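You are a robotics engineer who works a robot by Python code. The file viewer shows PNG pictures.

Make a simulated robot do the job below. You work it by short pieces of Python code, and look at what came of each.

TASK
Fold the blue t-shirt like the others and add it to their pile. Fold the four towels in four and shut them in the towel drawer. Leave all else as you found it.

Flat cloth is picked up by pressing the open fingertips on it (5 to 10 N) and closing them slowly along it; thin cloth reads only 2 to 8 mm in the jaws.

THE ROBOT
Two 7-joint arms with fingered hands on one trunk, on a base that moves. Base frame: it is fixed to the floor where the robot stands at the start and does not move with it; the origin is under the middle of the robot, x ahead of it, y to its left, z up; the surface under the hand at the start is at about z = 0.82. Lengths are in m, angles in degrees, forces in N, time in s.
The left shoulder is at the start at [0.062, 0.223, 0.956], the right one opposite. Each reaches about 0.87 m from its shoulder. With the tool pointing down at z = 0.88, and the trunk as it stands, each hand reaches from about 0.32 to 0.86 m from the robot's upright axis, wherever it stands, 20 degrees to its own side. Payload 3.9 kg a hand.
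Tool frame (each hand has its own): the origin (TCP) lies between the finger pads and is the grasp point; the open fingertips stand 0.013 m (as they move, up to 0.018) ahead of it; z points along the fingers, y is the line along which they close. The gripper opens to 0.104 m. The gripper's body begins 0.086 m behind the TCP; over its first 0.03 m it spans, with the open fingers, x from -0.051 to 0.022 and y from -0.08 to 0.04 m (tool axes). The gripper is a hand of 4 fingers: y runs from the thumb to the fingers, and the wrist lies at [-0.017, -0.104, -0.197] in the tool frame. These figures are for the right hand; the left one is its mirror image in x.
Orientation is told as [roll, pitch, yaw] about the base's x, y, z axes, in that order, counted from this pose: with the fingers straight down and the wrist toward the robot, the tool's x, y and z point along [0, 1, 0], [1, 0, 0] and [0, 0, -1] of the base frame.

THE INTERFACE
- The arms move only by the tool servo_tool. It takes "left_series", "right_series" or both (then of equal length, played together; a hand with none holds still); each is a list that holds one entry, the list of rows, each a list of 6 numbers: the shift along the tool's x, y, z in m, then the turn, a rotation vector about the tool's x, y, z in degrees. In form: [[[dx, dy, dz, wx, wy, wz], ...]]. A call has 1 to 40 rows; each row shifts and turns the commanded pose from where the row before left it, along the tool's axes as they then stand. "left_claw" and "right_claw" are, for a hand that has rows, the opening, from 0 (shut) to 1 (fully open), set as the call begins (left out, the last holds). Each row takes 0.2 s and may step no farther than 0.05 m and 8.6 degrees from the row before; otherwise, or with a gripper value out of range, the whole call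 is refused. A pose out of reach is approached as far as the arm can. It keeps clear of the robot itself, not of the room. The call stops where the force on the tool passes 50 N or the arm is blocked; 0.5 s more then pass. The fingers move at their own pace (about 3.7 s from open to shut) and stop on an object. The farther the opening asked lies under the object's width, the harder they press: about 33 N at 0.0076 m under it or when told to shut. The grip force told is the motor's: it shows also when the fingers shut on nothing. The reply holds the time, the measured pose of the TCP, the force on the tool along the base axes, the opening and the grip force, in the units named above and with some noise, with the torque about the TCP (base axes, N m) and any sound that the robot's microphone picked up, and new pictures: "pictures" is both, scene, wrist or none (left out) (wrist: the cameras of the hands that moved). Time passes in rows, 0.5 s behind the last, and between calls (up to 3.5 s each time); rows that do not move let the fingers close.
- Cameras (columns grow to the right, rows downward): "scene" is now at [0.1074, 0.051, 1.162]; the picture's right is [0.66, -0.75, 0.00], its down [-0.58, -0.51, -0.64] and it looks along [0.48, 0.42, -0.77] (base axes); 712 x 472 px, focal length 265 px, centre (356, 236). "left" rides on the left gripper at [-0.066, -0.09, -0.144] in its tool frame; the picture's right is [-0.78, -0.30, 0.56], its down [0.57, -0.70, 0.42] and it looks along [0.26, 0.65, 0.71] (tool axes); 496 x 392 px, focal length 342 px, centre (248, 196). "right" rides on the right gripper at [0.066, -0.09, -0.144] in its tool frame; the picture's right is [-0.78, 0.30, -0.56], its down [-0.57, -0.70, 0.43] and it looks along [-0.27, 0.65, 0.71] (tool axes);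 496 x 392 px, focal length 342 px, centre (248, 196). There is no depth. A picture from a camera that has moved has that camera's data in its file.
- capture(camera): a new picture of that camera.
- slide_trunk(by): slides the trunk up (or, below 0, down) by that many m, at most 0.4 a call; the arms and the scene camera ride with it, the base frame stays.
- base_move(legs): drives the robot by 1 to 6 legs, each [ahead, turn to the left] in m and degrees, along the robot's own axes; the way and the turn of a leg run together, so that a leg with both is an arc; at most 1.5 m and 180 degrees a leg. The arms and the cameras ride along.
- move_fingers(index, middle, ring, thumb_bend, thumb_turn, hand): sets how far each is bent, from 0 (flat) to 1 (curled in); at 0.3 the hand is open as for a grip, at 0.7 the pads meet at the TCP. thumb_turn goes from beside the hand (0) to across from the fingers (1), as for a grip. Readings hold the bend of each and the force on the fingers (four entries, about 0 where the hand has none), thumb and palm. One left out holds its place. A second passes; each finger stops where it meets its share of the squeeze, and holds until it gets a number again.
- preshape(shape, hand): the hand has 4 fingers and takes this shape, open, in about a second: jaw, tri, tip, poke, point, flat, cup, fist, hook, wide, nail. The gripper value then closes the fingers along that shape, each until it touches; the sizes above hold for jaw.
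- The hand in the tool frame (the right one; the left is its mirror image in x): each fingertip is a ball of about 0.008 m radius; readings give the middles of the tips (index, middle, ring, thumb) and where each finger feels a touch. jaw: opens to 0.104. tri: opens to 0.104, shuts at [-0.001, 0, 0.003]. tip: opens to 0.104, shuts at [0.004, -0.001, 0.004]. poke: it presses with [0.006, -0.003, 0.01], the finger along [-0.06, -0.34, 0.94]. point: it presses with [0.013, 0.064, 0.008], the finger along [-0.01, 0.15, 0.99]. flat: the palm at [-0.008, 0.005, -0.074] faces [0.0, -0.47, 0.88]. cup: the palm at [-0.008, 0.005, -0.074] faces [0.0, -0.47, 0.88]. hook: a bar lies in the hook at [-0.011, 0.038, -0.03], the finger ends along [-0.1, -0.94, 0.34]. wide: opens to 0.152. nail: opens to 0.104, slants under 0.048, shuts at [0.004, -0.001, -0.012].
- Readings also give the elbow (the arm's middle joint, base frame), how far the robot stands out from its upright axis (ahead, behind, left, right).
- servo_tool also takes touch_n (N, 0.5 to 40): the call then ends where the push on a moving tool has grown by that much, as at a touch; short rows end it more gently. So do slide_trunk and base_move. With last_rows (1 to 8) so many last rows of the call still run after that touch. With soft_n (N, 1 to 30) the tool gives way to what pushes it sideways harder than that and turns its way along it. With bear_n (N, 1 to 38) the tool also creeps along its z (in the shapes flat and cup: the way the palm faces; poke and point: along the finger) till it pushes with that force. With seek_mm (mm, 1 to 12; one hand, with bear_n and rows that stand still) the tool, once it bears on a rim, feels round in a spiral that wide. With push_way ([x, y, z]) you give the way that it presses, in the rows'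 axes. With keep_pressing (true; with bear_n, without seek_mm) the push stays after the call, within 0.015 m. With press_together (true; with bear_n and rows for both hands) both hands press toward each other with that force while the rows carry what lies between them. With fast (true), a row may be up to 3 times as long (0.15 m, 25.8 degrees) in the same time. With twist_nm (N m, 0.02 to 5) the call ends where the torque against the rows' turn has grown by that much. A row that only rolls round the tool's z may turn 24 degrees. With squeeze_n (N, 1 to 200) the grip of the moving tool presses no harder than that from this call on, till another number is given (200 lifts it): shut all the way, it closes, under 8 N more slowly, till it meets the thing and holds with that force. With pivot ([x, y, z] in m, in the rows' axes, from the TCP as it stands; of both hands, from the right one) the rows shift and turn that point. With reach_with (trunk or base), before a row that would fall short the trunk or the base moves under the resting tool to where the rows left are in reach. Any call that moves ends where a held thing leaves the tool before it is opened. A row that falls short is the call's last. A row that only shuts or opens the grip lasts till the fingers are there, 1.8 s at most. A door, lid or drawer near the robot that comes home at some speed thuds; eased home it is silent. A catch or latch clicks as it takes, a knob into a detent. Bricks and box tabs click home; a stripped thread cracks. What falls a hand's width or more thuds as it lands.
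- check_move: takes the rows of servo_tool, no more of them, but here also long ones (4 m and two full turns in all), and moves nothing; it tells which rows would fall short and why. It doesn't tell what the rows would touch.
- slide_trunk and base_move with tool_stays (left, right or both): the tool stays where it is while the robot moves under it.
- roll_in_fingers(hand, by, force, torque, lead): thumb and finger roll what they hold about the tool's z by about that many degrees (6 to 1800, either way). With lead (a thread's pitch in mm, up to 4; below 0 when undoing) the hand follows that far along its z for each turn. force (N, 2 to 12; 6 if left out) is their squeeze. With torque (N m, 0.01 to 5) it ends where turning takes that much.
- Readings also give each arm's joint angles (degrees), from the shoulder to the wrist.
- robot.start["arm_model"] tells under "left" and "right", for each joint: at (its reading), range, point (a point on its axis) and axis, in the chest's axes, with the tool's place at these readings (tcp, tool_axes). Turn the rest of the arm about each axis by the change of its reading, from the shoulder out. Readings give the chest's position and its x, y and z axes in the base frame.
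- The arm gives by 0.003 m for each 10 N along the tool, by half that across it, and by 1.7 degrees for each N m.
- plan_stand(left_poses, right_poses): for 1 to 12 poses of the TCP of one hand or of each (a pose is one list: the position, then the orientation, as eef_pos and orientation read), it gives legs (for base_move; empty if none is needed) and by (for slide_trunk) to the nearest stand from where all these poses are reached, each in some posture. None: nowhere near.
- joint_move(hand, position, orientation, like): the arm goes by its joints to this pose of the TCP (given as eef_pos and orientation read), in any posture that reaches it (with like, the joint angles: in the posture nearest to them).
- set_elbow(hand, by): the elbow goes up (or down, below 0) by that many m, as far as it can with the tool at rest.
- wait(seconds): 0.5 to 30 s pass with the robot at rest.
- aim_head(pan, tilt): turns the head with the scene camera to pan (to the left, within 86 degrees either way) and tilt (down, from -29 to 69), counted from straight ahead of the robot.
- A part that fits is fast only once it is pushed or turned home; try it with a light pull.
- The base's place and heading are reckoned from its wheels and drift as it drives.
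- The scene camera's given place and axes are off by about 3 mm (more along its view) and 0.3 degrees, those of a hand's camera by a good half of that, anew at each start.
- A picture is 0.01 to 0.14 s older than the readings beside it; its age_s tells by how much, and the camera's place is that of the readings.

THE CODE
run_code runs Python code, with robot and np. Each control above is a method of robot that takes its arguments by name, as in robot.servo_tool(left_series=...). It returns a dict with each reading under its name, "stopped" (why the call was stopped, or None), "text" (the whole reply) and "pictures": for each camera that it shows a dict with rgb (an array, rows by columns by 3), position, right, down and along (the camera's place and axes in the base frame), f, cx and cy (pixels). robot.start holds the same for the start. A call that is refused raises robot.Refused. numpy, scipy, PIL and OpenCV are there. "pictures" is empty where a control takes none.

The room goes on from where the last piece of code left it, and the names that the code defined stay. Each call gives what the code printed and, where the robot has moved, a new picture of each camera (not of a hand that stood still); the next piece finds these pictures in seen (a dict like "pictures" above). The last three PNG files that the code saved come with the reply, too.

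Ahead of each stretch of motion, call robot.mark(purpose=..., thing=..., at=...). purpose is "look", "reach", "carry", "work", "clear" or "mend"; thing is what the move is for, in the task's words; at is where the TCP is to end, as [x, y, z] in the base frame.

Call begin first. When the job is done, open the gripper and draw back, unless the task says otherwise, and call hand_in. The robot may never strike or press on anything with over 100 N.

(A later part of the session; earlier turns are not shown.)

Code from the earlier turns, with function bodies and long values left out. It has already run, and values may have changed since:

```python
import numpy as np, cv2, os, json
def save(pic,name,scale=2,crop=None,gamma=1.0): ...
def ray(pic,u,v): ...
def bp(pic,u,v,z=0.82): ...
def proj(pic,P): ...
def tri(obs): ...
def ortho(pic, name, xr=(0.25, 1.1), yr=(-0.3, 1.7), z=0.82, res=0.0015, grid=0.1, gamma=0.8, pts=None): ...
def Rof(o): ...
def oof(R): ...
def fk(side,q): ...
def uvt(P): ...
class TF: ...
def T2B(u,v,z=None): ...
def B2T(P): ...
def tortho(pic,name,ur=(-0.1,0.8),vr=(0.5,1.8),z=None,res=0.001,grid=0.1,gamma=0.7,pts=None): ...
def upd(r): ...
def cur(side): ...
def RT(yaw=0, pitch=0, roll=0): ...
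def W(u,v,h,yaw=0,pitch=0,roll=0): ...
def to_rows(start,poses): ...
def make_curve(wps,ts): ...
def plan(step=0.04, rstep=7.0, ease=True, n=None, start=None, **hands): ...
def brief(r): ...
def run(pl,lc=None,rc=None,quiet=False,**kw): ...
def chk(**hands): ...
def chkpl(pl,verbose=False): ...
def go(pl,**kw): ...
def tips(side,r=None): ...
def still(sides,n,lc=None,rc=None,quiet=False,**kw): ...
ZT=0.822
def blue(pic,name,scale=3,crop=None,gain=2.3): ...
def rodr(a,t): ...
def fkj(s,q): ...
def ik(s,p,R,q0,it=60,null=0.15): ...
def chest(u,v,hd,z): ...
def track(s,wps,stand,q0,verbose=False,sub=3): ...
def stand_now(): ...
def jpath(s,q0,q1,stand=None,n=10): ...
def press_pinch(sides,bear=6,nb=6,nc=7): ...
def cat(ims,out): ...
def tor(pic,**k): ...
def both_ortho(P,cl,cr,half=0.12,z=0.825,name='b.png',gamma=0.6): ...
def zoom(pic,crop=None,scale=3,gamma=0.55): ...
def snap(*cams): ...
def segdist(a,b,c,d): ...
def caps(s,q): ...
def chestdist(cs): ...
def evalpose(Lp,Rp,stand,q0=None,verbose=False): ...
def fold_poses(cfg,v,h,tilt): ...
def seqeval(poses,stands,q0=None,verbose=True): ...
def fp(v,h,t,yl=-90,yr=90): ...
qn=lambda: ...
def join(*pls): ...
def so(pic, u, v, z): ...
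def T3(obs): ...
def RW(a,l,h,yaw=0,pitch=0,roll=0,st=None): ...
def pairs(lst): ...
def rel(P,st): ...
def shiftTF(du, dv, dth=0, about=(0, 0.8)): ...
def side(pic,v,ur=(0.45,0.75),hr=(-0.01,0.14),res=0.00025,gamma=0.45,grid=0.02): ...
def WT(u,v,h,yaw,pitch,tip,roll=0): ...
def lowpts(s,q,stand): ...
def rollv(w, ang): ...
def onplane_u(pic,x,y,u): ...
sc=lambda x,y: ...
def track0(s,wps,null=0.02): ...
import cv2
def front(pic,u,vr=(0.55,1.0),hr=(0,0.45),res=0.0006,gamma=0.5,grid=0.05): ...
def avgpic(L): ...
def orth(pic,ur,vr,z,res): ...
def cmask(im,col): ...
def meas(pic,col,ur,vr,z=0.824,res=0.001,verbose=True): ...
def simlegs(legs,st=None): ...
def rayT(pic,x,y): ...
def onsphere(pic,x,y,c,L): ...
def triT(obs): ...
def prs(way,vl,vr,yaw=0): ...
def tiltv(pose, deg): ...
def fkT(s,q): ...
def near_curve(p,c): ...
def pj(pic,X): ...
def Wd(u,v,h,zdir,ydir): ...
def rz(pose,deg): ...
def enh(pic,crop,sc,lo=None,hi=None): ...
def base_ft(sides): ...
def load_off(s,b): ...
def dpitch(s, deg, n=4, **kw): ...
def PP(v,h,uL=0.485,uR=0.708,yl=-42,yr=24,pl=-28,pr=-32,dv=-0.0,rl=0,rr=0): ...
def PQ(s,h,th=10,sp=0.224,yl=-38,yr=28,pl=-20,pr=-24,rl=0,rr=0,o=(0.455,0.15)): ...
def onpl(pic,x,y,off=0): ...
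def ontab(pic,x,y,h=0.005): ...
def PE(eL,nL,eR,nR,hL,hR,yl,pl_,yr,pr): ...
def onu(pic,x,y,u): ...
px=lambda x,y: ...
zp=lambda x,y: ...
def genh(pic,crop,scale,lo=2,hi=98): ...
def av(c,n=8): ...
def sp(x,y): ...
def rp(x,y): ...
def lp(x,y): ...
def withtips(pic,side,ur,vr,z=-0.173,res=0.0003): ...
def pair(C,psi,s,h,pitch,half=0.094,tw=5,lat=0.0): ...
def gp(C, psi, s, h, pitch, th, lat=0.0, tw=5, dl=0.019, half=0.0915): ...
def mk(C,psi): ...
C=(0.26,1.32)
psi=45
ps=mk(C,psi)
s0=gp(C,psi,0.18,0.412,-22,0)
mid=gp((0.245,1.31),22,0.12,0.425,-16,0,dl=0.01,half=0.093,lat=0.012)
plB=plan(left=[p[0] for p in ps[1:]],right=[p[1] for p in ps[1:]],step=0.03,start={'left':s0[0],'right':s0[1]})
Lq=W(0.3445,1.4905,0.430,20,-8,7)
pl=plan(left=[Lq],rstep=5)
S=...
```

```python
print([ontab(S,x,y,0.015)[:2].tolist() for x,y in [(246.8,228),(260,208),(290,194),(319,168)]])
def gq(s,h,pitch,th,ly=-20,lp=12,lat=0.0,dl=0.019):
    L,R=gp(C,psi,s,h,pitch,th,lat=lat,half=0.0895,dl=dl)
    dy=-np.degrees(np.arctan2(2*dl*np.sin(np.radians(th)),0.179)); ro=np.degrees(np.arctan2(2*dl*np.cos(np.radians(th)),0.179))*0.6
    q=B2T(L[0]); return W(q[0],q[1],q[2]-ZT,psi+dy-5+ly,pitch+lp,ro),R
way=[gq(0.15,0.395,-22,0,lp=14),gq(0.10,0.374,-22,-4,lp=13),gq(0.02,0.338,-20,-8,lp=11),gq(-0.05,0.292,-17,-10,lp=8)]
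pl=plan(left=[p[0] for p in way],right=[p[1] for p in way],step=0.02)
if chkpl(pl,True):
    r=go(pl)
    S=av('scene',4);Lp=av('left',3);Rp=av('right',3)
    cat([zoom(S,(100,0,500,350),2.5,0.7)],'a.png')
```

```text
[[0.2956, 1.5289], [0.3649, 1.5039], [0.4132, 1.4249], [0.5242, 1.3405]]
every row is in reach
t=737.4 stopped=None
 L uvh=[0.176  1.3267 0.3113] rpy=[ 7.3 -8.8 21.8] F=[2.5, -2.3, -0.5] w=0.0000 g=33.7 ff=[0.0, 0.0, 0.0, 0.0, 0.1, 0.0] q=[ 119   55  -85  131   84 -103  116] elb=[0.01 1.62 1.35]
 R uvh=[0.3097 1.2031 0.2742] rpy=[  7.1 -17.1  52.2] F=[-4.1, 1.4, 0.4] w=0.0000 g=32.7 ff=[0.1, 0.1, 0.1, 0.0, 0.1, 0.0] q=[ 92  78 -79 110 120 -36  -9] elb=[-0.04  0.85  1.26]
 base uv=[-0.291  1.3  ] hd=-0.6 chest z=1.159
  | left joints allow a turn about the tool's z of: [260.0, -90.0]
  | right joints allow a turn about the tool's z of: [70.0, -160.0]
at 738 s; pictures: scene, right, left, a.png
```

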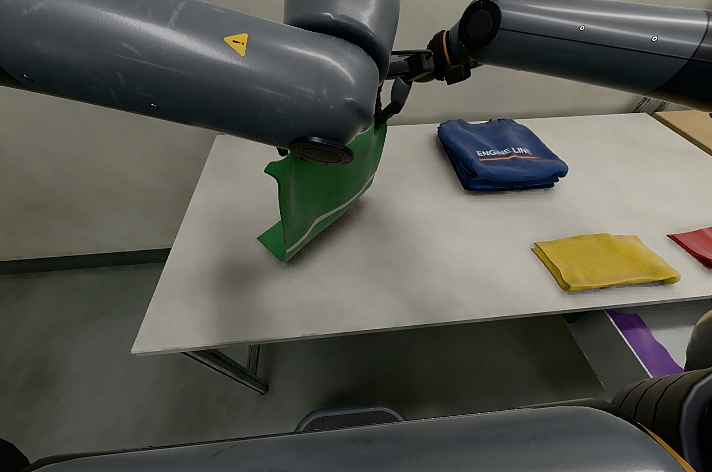

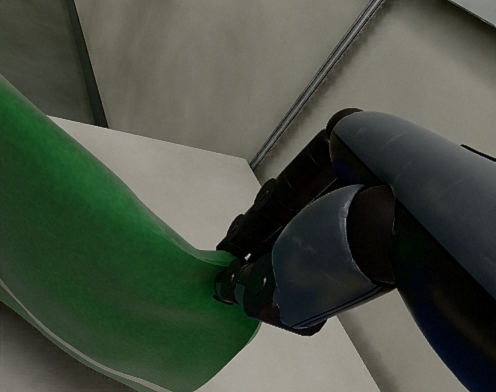

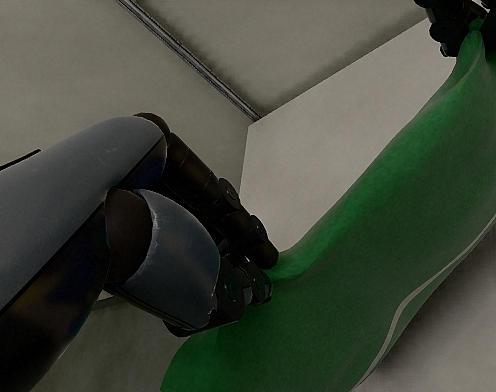

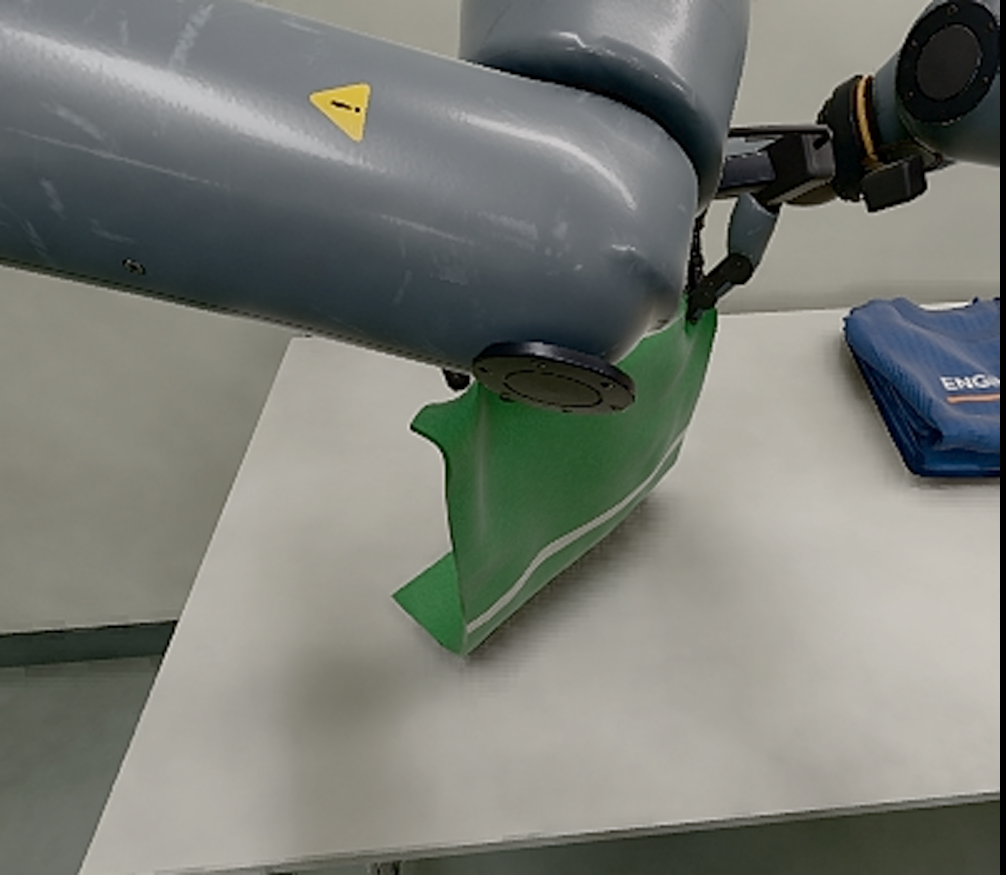

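```python
a_=np.radians(psi);dv_=np.array([np.cos(a_),np.sin(a_)]);nv_=np.array([-np.sin(a_),np.cos(a_)])
def sn(X): X=np.array(X)[:2]-np.array(C); return np.round([X@dv_,X@nv_],4)
print('BL corner',sn(ontab(S,256.8,238.4,0.005)),'TCP L',sn(B2T(cur('left')[0])),'R',sn(B2T(cur('right')[0])))
def gq(s,h,pitch,th,ly=-20,lp=0,lat=0.0,dl=0.019,half=0.0868):
    L,R=gp(C,psi,s,h,pitch,th,lat=lat,half=half,dl=dl)
    dy=-np.degrees(np.arctan2(2*dl*np.sin(np.radians(th)),0.179)); ro=np.degrees(np.arctan2(2*dl*np.cos(np.radians(th)),0.179))*0.6
    q=B2T(L[0]); return W(q[0],q[1],q[2]-ZT,psi+dy-5+ly,pitch+lp,ro),R
way=[gq(-0.10,0.245,-14,-12,lp=5),gq(-0.138,0.195,-10,-12,lp=3),gq(-0.13,0.162,-3,0,lp=1,ly=-18),gq(-0.07,0.15,6,20,ly=-16)]
pl=plan(left=[p[0] for p in way],right=[p[1] for p in way],step=0.02)
if chkpl(pl,True):
    r=go(pl)
    S=av('scene',4);Lp=av('left',3);Rp=av('right',3)
    cat([zoom(S,(150,80,500,380),3,0.7)],'a.png')
```

```text
BL corner [0.1334 0.1242] TCP L [-0.0546  0.0641] R [-0.0475 -0.1178]
every row is in reach
t=742.2 stopped=None
 L uvh=[0.1731 1.3183 0.1686] rpy=[ 6.6  5.7 19.9] F=[0.1, -0.9, 0.0] w=0.0000 g=33.0 ff=[0.0, 0.0, 0.0, 0.1, 0.0, 0.0] q=[108  51 -95 130  78 -87 119] elb=[0.04 1.62 1.3 ]
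 R uvh=[0.2867 1.1843 0.1323] rpy=[ 6.8  6.1 46.1] F=[-1.5, 0.0, 0.1] w=0.0000 g=33.3 ff=[0.0, 0.0, 0.0, 0.1, 0.0, 0.1] q=[ 92  69 -92 109 101 -43  11] elb=[-0.01  0.88  1.25]
 base uv=[-0.291  1.3  ] hd=-0.6 chest z=1.159
  | left joints allow a turn about the tool's z of: [240.0, -70.0]
  | right joints allow a turn about the tool's z of: [40.0, -110.0]
at 742 s; pictures: scene, right, left, a.png
```

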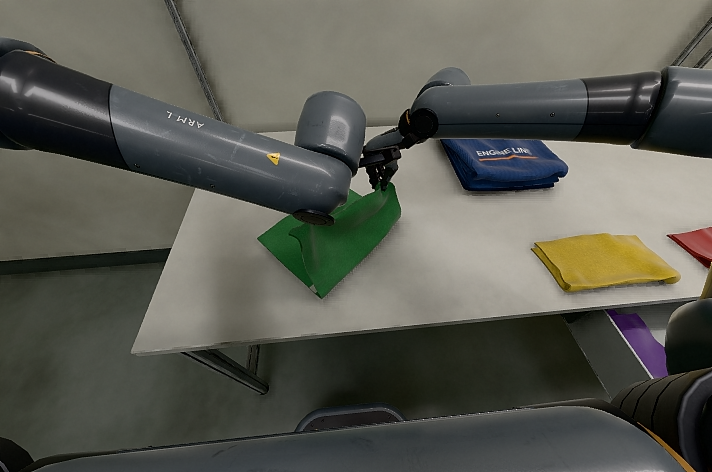

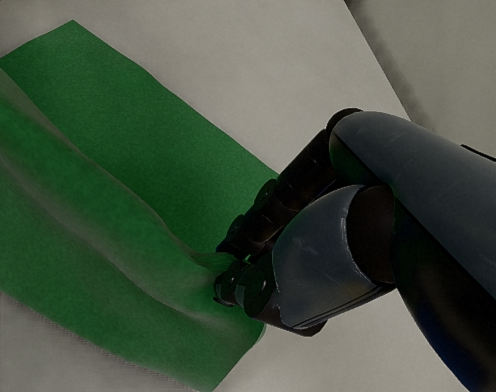

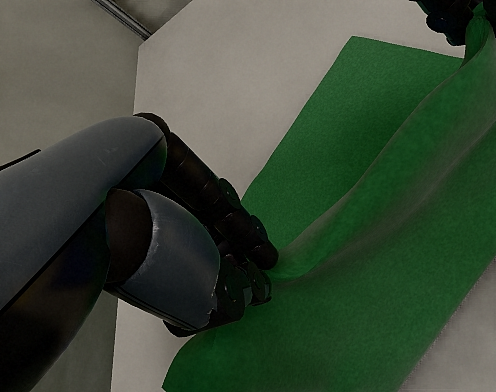

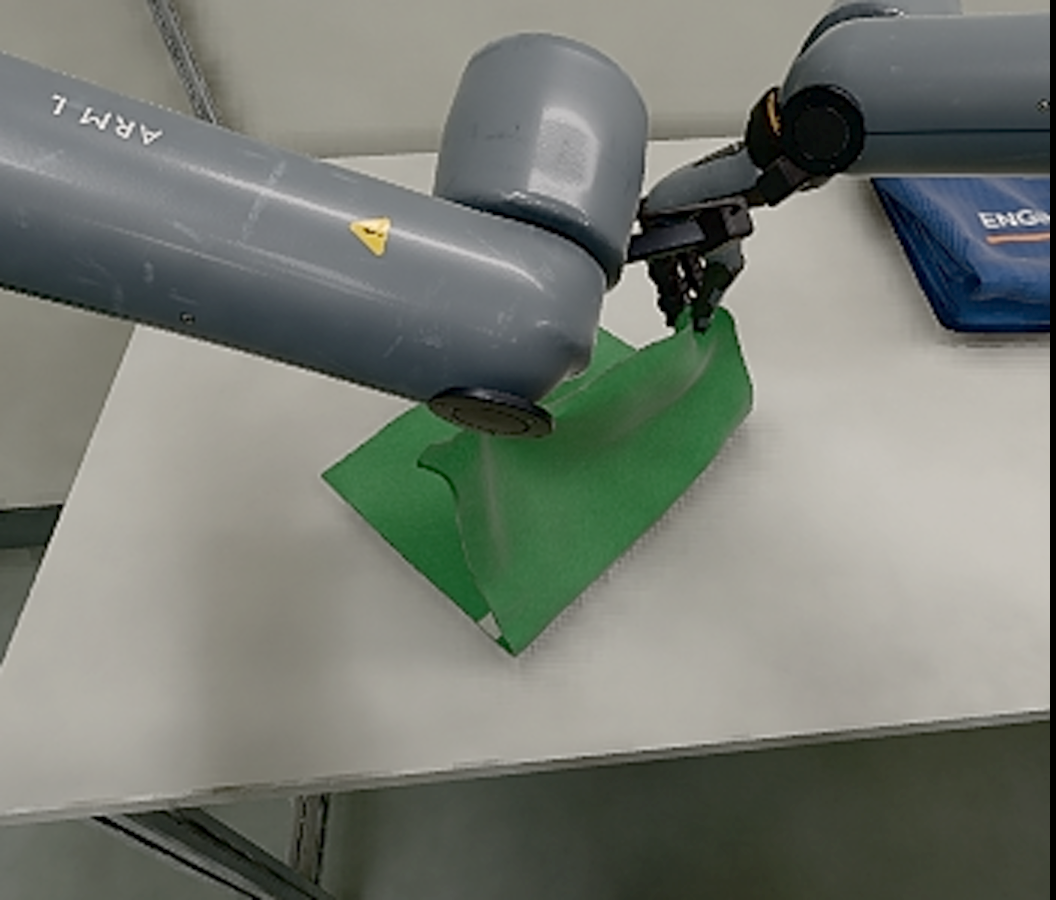

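```python
print('BL scene',sn(ontab(S,257.3,238.7,0.005)),'BL right cam',sn(ontab(Rp,72,20,0.005)), 'tri',triT([(S,257.3,238.7),(Rp,72,20)]))
print('BR left cam',sn(ontab(Lp,351,37,0.005)))
print('edge R cam',[sn(ontab(Rp,x,y,0.005)).tolist() for x,y in [(72,20),(143,66),(210,122),(275,172)]],'left side',sn(ontab(Rp,0,58,0.005)))
print('edge L cam',[sn(ontab(Lp,x,y,0.005)).tolist() for x,y in [(351,37),(300,113),(245,198)]],'right side',sn(ontab(Lp,462,57,0.005)))
print('scene right side',sn(ontab(S,150+600/3,80+330/3,0.005)),sn(ontab(S,150+636/3,80+349/3,0.005)),'left side',sn(ontab(S,150+480/3,80+622/3,0.005)))
print('TCP L',sn(B2T(cur('left')[0])),'R',sn(B2T(cur('right')[0])))
cat([zoom(Lp,None,1.6,0.5),zoom(Rp,None,1.6,0.5)],'b.png')
```

```text
BL scene [0.1317 0.124 ] BL right cam [0.1165 0.1203] tri (array([0.2619, 1.498 , 0.0016]), [0.0056, 0.0056])
BR left cam [ 0.0937 -0.1708]
edge R cam [[0.1165, 0.1203], [0.1191, 0.0389], [0.1061, -0.0524], [0.0984, -0.1428]] left side [0.0303 0.1281]
edge L cam [[0.0937, -0.1708], [0.1044, -0.0701], [0.1143, 0.0501]] right side [-0.0313 -0.1638]
scene right side [ 0.0668 -0.165 ] [ 0.0223 -0.1666] left side [-0.0702  0.1348]
TCP L [-0.0627  0.0602] R [-0.0771 -0.1149]
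at 742 s; pictures: b.png
```

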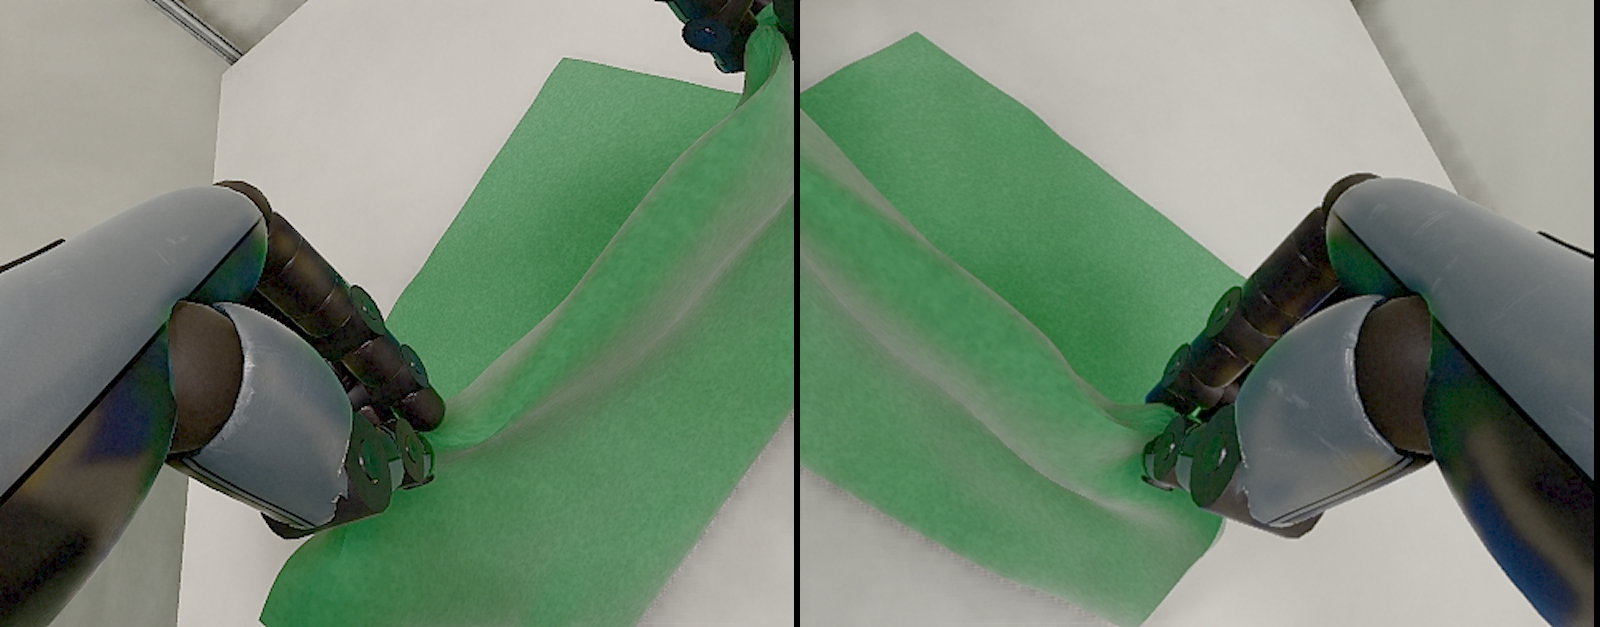

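```python
def Wsn(s,n,h,yaw,pitch,roll=0):
    P=np.array(C)+s*dv_+n*nv_; return W(P[0],P[1],h,yaw,pitch,roll)
Ls=[Wsn(0.012,0.050,0.122,18,10,4),Wsn(0.068,0.043,0.070,17,10,2),Wsn(0.092,0.041,0.038,17,8,0)]
Rs=[Wsn(-0.014,-0.126,0.096,41,10,4),Wsn(0.028,-0.132,0.056,37,9,2),Wsn(0.045,-0.134,0.033,35,6,0)]
pl=plan(left=Ls,right=Rs,step=0.018)
r=go(pl)
S=av('scene',4);Lp=av('left',3);Rp=av('right',3)
kg=dict(ur=(0.04,0.48),vr=(1.08,1.54),z=ZT+0.006,res=0.0009,grid=0.05)
cat([tor(Lp,**kg),tor(Rp,**kg),tor(S,**kg)],'o.png')
cat([zoom(Lp,None,1.6,0.5),zoom(Rp,None,1.6,0.5)],'b.png')
```

```text
t=745.6 stopped=None
 L uvh=[0.2948 1.4135 0.037 ] rpy=[ 0.2  8.2 17.1] F=[0.7, -1.7, 0.3] w=0.0000 g=33.3 ff=[0.0, 0.1, 0.0, 0.0, 0.0, 0.0] q=[  90   57 -107  112   56  -62  105] elb=[0.04 1.67 1.22]
 R uvh=[0.3869 1.2573 0.0327] rpy=[-0.1  6.  34.7] F=[-2.2, 0.6, 0.6] w=0.0000 g=32.5 ff=[0.0, 0.0, 0.0, 0.1, 0.0, 0.0] q=[  88   40 -100   81   82  -36   31] elb=[0.07 0.99 1.19]
 base uv=[-0.291  1.3  ] hd=-0.6 chest z=1.159
  | left joints allow a turn about the tool's z of: [50.0, -60.0]
  | right joints allow a turn about the tool's z of: [40.0, -50.0]
at 746 s; pictures: scene, right, left, o.png, b.png
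```

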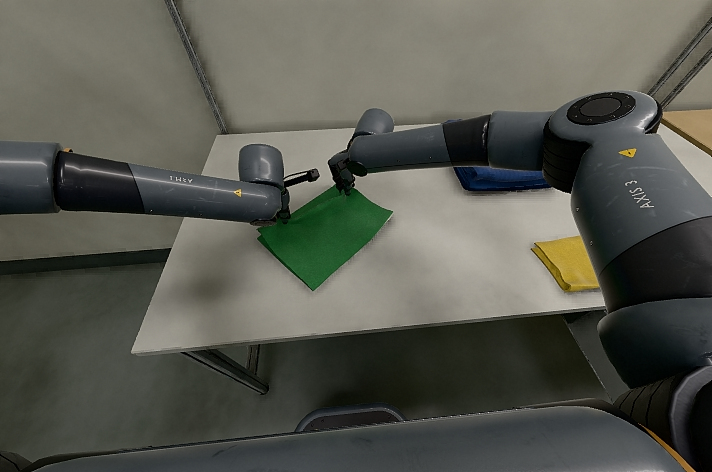

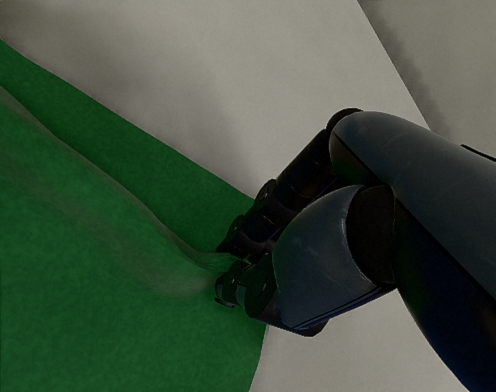

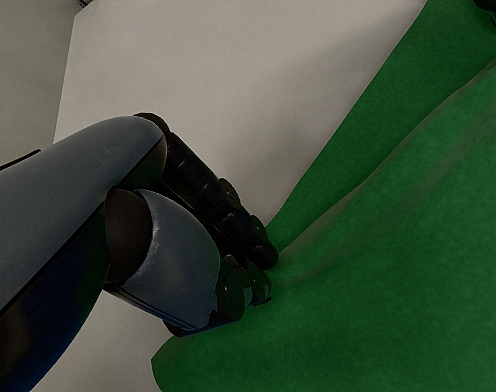

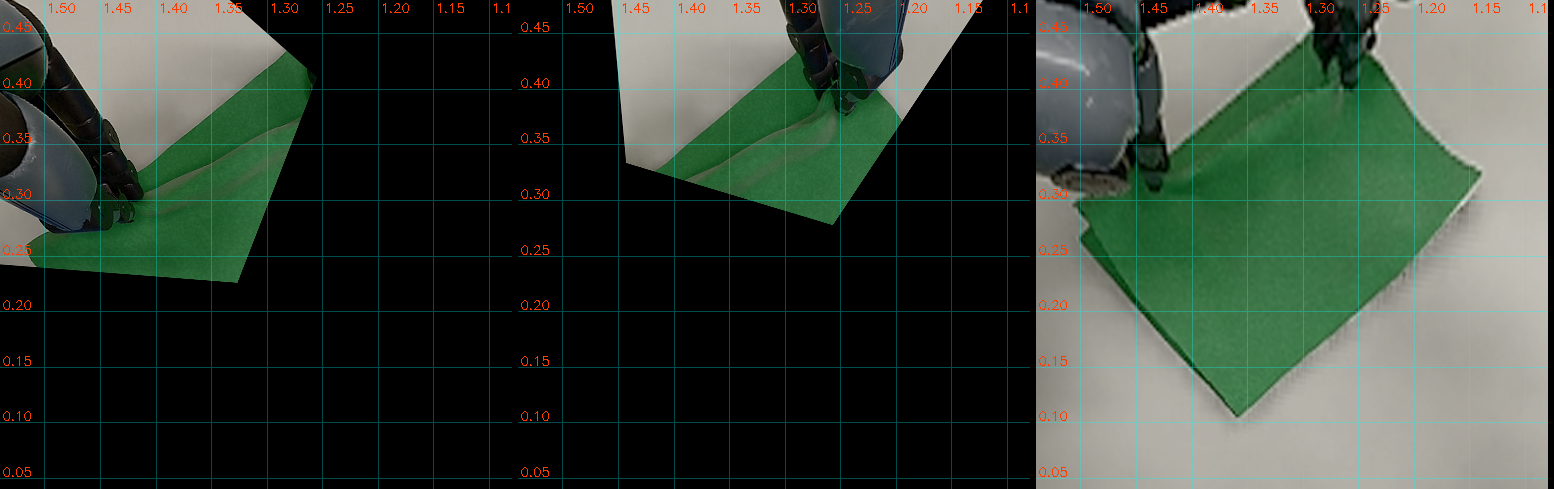

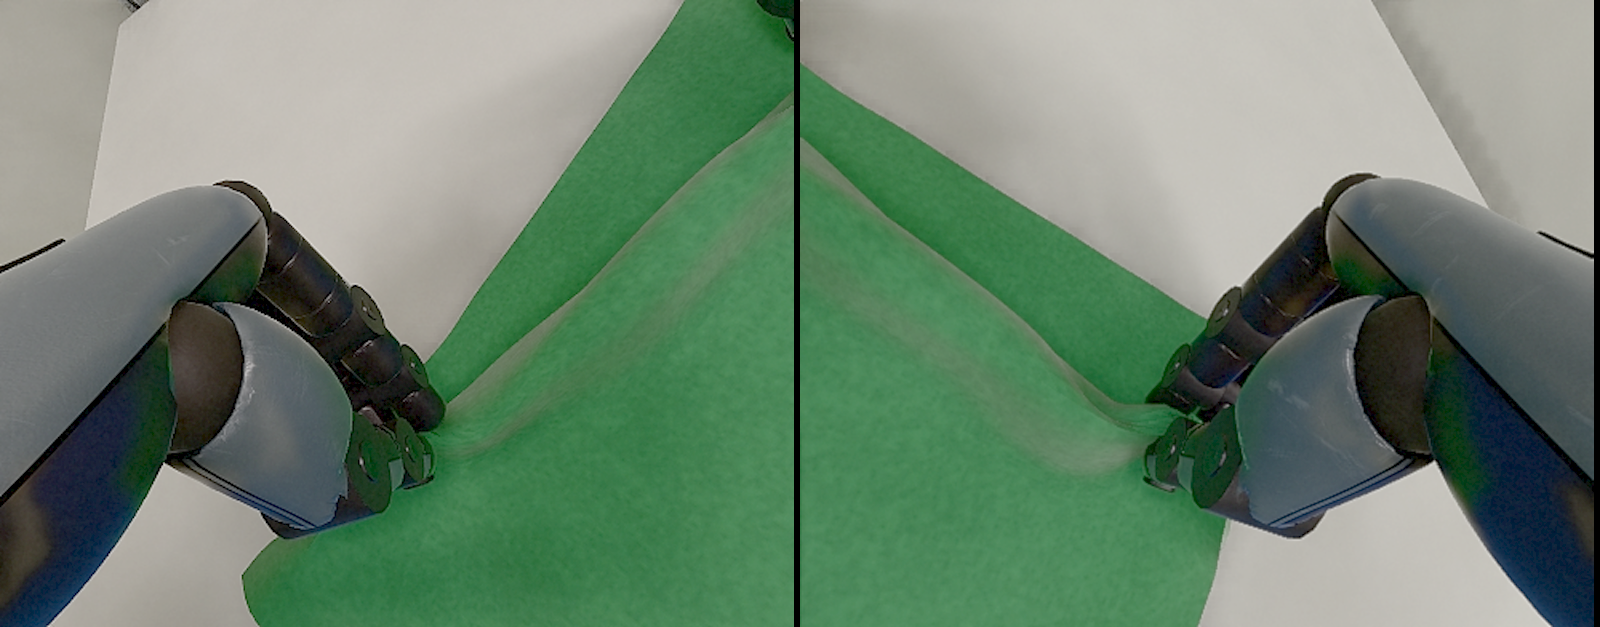

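```python
L1=Wsn(0.096,0.041,0.034,17,-4,0);R1=Wsn(0.049,-0.134,0.032,35,-8,0)
pl0=plan(left=[L1],right=[R1],n=3,ease=False)
r=go(pl0,quiet=True)
robot.mark(purpose='clear',thing='green towel',at=list(map(float,Wsn(0.04,-0.12,0.12,0,0)[0])))
pl1=plan(left=[Wsn(0.098,0.042,0.036,17,-4)],right=[Wsn(0.052,-0.135,0.034,35,-8)],n=6,ease=False)
pl2=plan(left=[Wsn(0.098,0.045,0.075,14,-4),Wsn(0.098,0.045,0.125,2,-3)],right=[Wsn(0.05,-0.135,0.075,30,-6),Wsn(0.01,-0.125,0.125,15,-3)],step=0.025,start={'left':pl1['left'][-1],'right':pl1['right'][-1]})
r=go(join(pl1,pl2),lc=0.55,rc=0.55)
S=av('scene',6);Lp=av('left',3);Rp=av('right',3)
cat([tor(Lp,**kg),tor(Rp,**kg),tor(S,**kg)],'o.png')
cat([zoom(Lp,None,1.6,0.5),zoom(Rp,None,1.6,0.5)],'b.png')
```

```text
t=750.2 stopped=None
 L uvh=[0.2974 1.4207 0.1246] rpy=[ 0.2 -3.1  1.9] F=[-0.2, -0.7, -0.1] w=0.0576 g=0.1 ff=[0.0, 0.0, 0.0, 0.0, 0.0, 0.0] q=[  97   70 -107  124   46  -57   96] elb=[0.   1.71 1.26]
 R uvh=[0.3555 1.2391 0.1247] rpy=[ 0.1 -3.3 15. ] F=[-1.0, -0.5, 0.0] w=0.0576 g=0.0 ff=[0.1, 0.0, 0.1, 0.0, 0.1, 0.0] q=[ 89  56 -95 106  54 -48  72] elb=[0.04 0.92 1.22]
 base uv=[-0.291  1.3  ] hd=-0.6 chest z=1.159
  | left joints allow a turn about the tool's z of: [40.0, -70.0]
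  | right joints allow a turn about the tool's z of: [60.0, -30.0]
at 750 s; pictures: scene, right, left, o.png, b.png
```

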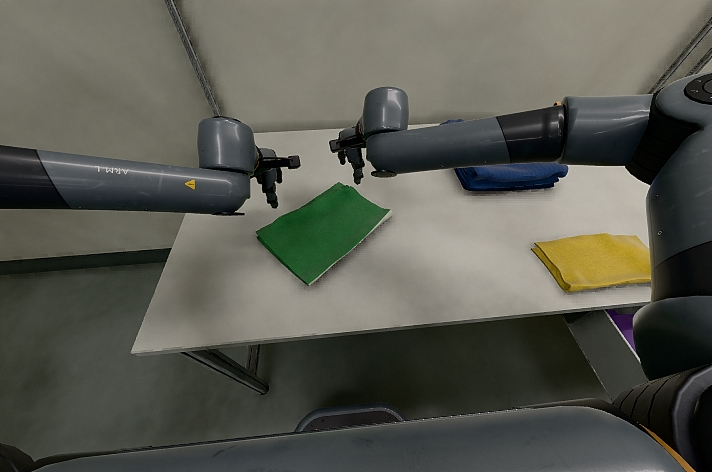

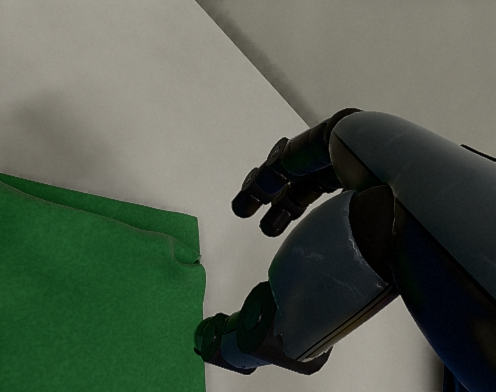

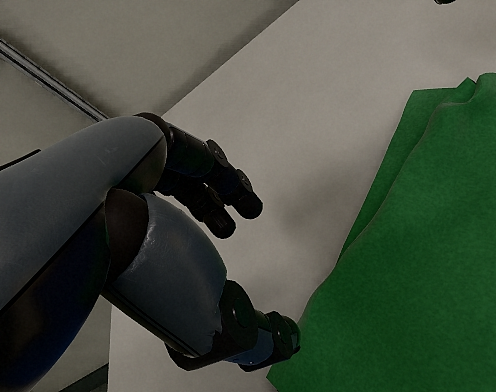

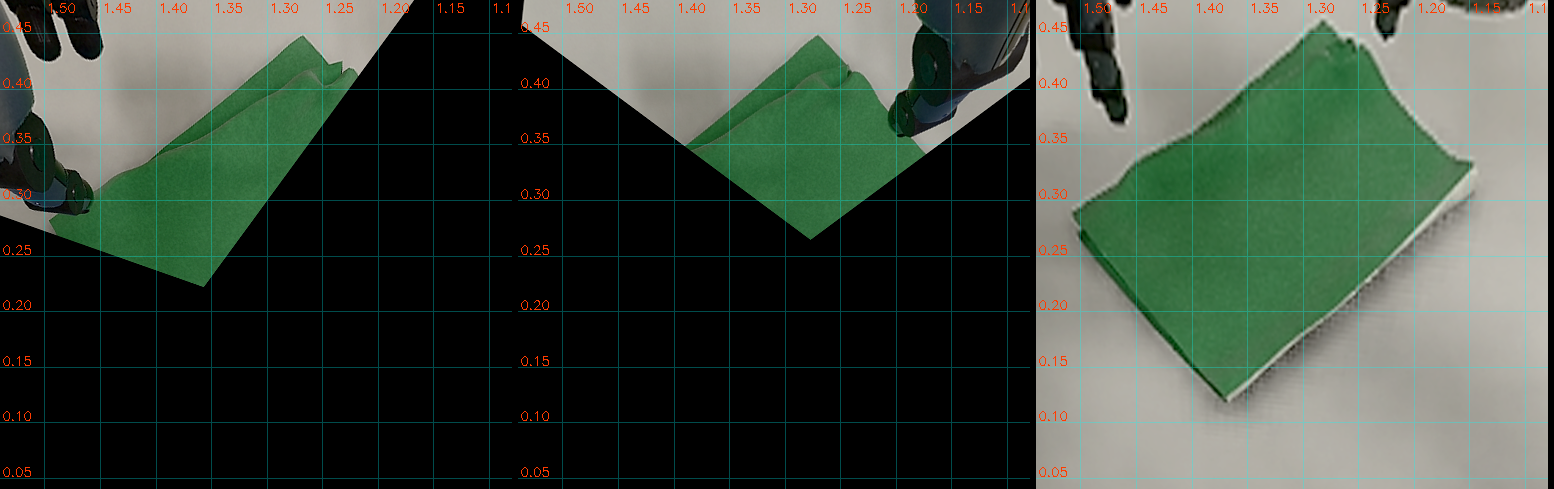

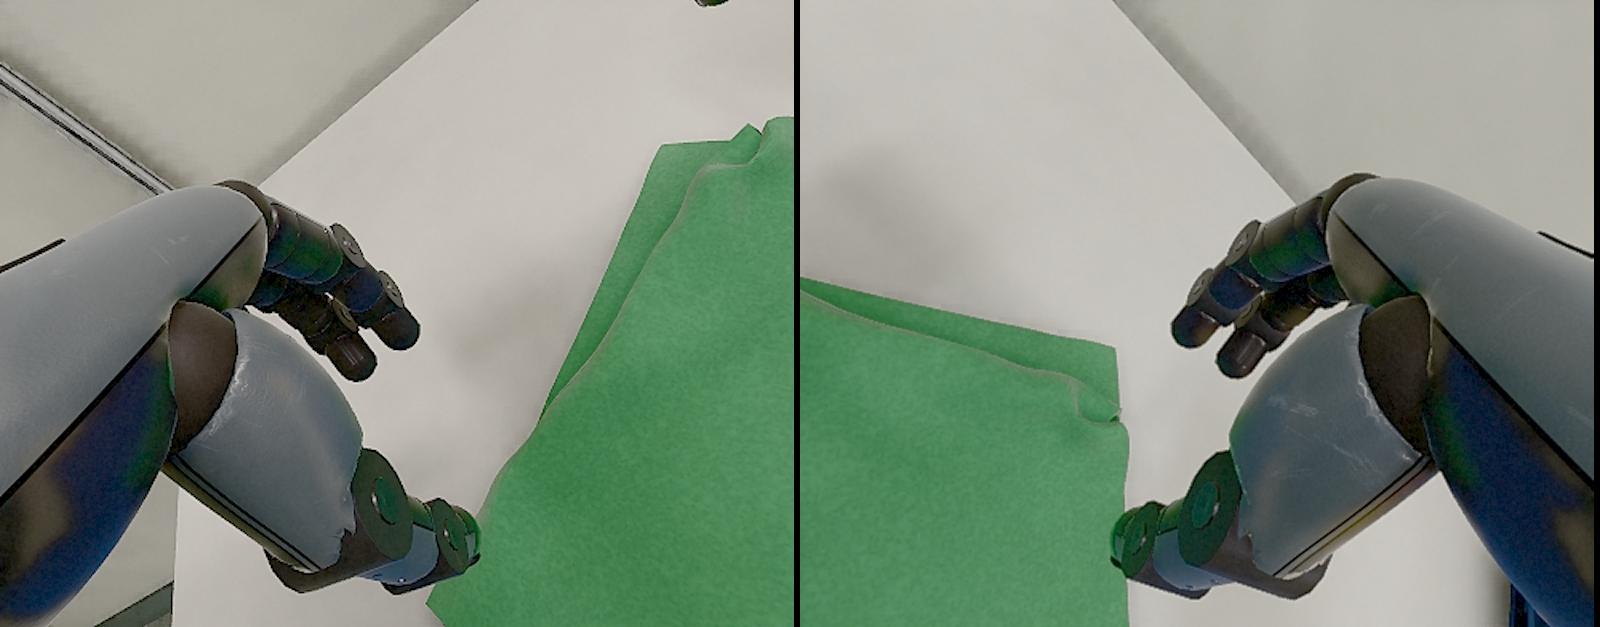

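```python
G=meas(S,'green',(0.05,0.55),(1.05,1.6),z=ZT+0.012)
BRc=(ontab(Lp,662/1.6,145/1.6,0.005)+ontab(Rp,(1115-800)/1.6,348/1.6,0.005))/2
print('BR',BRc,'scene',ontab(S,338.5,182.5,0.005))
print('top-left corner L cam',ontab(Lp,427/1.6,604/1.6,0.012),'scene',ontab(S,256,231,0.012),'BL scene',ontab(S,257,237,0.005))
print('tube L',ontab(S,309.5,284.5,0.012),'tube R',ontab(S,391.5,212,0.012))
cat([zoom(S,(240,165,410,300),7,0.7)],'a.png')
```

```text
green centroid [0.2885 1.3312] area 0.0595 rect ang 39.6 ext [0.213 0.311] corners FL,FR,NR,NL [[0.286, 1.505], [0.454, 1.283], [0.326, 1.153], [0.121, 1.374]]
BR [0.4495  1.26915 0.005  ] scene [0.4612 1.2828 0.005 ]
top-left corner L cam [0.2796 1.4924 0.012 ] scene [0.2857 1.5049 0.012 ] BL scene [0.2713 1.5025 0.005 ]
tube L [0.1187 1.3661 0.012 ] tube R [0.3179 1.1457 0.012 ]
at 750 s; pictures: a.png
```

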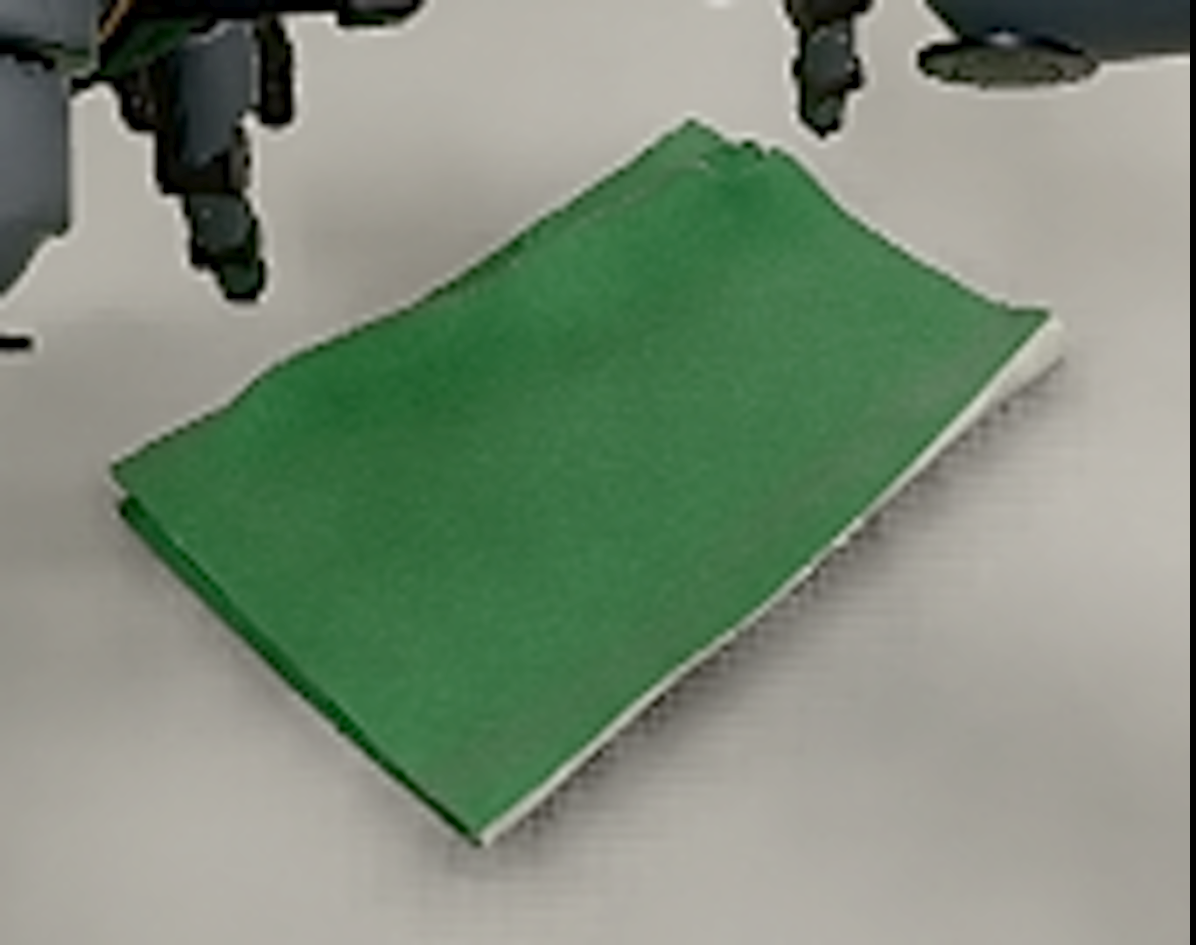

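```python
aG=np.radians(41);A_=np.array([np.cos(aG),np.sin(aG)]);L_=np.array([-np.sin(aG),np.cos(aG)])
cG=np.array([0.283,1.313])+0.009*L_-0.004*A_
def rpair(c,yaw,h,pitch,half=0.071,tw=8,ro=4):
    a=np.radians(yaw);n=np.array([-np.sin(a),np.cos(a)]);Lq=np.array(c)+half*n;Rq=np.array(c)-half*n
    return W(Lq[0],Lq[1],h,yaw-tw,pitch,-ro),W(Rq[0],Rq[1],h,yaw+tw,pitch,ro)
# roll sign: tops must lean apart
Lt,Rt=rpair(cG,-49,0.06,-1.5)
print('tops',np.linalg.norm((Lt[0]-0.144*Lt[1][:,2])-(Rt[0]-0.144*Rt[1][:,2])))
evalpose(Lt,Rt,stand_now(),qn(),True)
m=rpair(cG+[0.02,0.005],-20,0.11,-2,half=0.088,tw=8,ro=2)
pl=plan(left=[m[0],Lt],right=[m[1],Rt],step=0.03)
print(chkpl(pl,True))
```

```text
tops 0.16294101600603234
(np.float64(-0.29176169808357555), np.float64(1.297938266236879), np.float64(-0.5527571029142377), np.float64(1.1589)) err 0.000 mg 14 chest 0.080 arms 0.018 {'left': [71, 58, -78, 98, 93, -40, -4], 'right': [78, 40, -90, 119, 48, -101, 139]}
every row is in reach
True
at 750 s; pictures: scene
```

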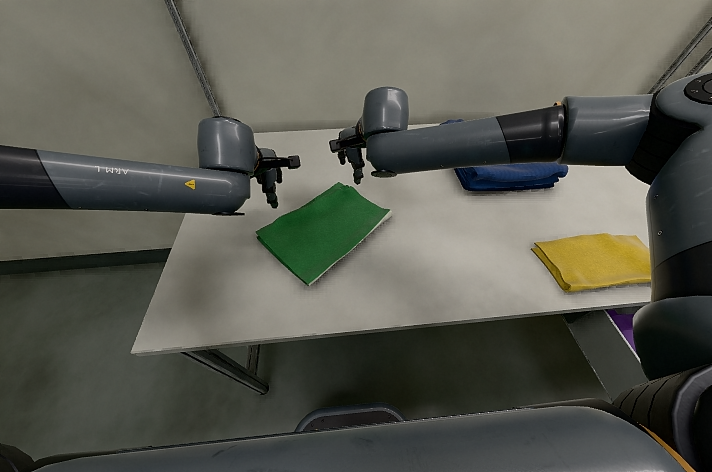

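```python
robot.mark(purpose='reach',thing='green towel',at=list(map(float,rpair(cG,-49,0.017,-1.5)[1][0])))
r=go(pl,lc=0.6,rc=0.6)
S=av('scene',4);Lp=av('left',4);Rp=av('right',4)
def wt(pic,ur,vr,z,res=0.0006,sides=('left','right'),grid=0.05):
    im=tor(pic,ur=ur,vr=vr,z=ZT+z,res=res,gamma=0.55,grid=grid).copy()
    for sd in sides:
        for t in tips(sd): cv2.circle(im,(int((vr[1]-t[1])/res),int((ur[1]-t[0])/res)),int(0.008/res),(255,255,0),1)
    return im
cat([wt(Lp,(0.06,0.48),(1.1,1.52),0.01),wt(Rp,(0.06,0.48),(1.1,1.52),0.01)],'o.png')
```

```text
t=753.0 stopped=None
 L uvh=[0.327  1.3628 0.0604] rpy=[ -4.1  -1.6 -57.1] F=[-0.4, -0.4, 0.5] w=0.0618 g=0.1 ff=[0.1, 0.1, 0.0, 0.1, 0.0, 0.1] q=[  90   58 -100   97  109  -27   -9] elb=[0.04 1.67 1.22]
 R uvh=[0.2201 1.2708 0.0603] rpy=[  3.4  -1.5 -41.1] F=[-1.1, -0.7, 0.1] w=0.0618 g=0.1 ff=[0.1, 0.0, 0.0, 0.0, 0.0, 0.0] q=[ 85  40 -95 119  53 -97 142] elb=[0.07 0.99 1.17]
 base uv=[-0.291  1.3  ] hd=-0.6 chest z=1.158
  | left joints allow a turn about the tool's z of: [80.0, 0.0]
  | right joints allow a turn about the tool's z of: [40.0, -120.0]
at 753 s; pictures: scene, right, left, o.png
```

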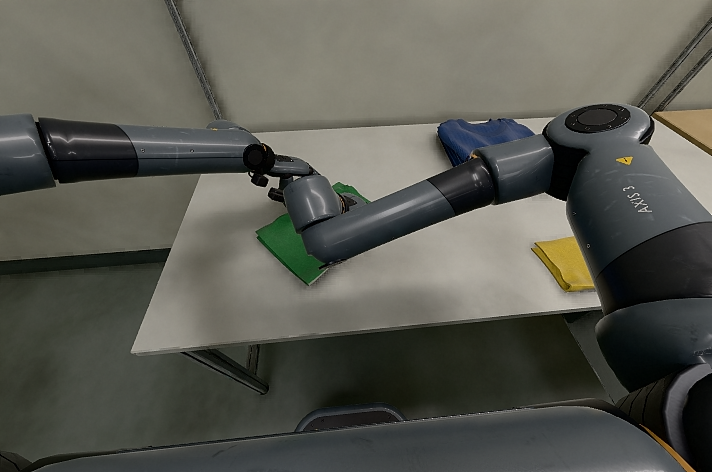

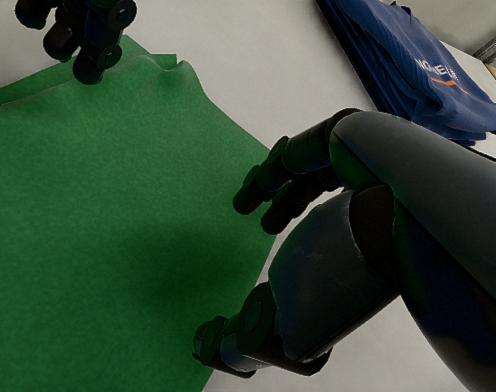

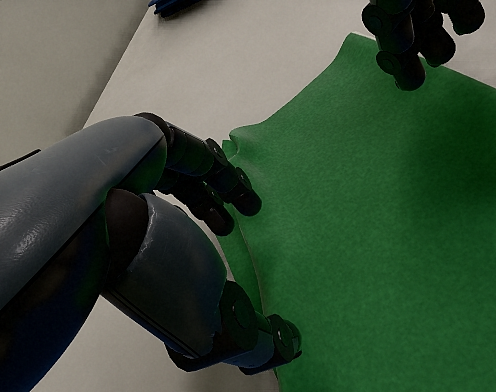

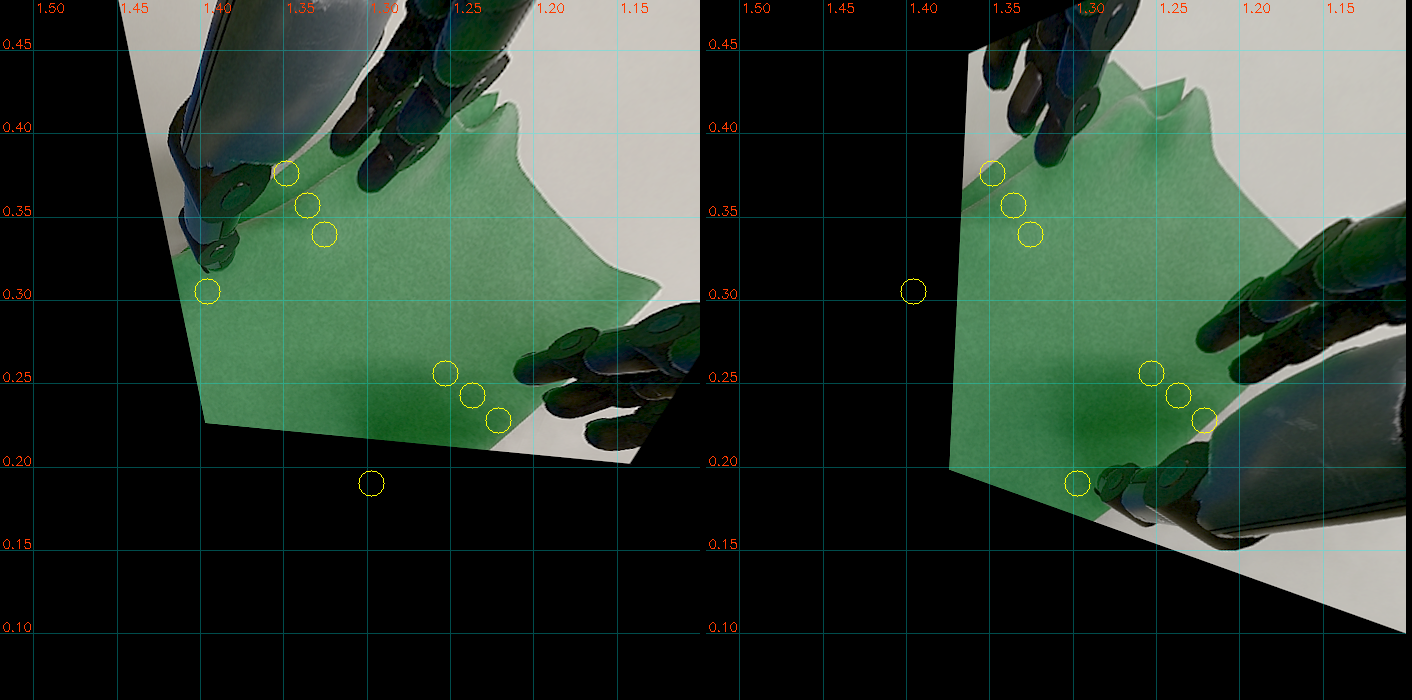

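```python
b=base_ft(['left','right'])
g=rpair(cG,-49,0.019,-1.3)
r=go(plan(left=[g[0]],right=[g[1]],step=0.014),quiet=True)
r=still(['left','right'],5,bear_n=9)
for s in ('left','right'): print(s,load_off(s,b),np.round(tips(s)-[0,0,ZT],4).tolist())
```

```text
t=755.8 stopped=None
 L uvh=[0.3283 1.3632 0.0163] rpy=[ -3.7  -1.7 -57. ] F=[-0.3, 0.2, 8.0] w=0.0642 g=0.0 ff=[0.0, 0.0, 0.0, 0.0, 0.1, 0.0] q=[  86   54 -102   94  108  -23  -10] elb=[0.05 1.66 1.2 ]
 R uvh=[0.2209 1.2711 0.013 ] rpy=[  4.4  -1.4 -41.1] F=[-2.0, -1.9, 7.9] w=0.0618 g=0.0 ff=[0.1, 0.0, 0.0, 0.0, 0.0, 0.0] q=[ 80  37 -99 115  47 -93 144] elb=[0.07 0.99 1.15]
 base uv=[-0.291  1.3  ] hd=-0.6 chest z=1.160
  | left joints allow a turn about the tool's z of: [70.0, 0.0]
  | right joints allow a turn about the tool's z of: [40.0, -270.0]
left (0.0308, 0.0055, array([ 0.3,  0.2, -4.6])) [[0.3407, 1.3261, 0.0132], [0.3579, 1.3362, 0.0127], [0.3769, 1.3486, 0.0136], [0.3066, 1.3958, 0.0116]]
right (0.0168, -0.0071, array([-0.5, -0. , -4.8])) [[0.2568, 1.2532, 0.0103], [0.2436, 1.2368, 0.0091], [0.2287, 1.2211, 0.0108], [0.1909, 1.2976, 0.0098]]
at 756 s; pictures: scene, right, left
```

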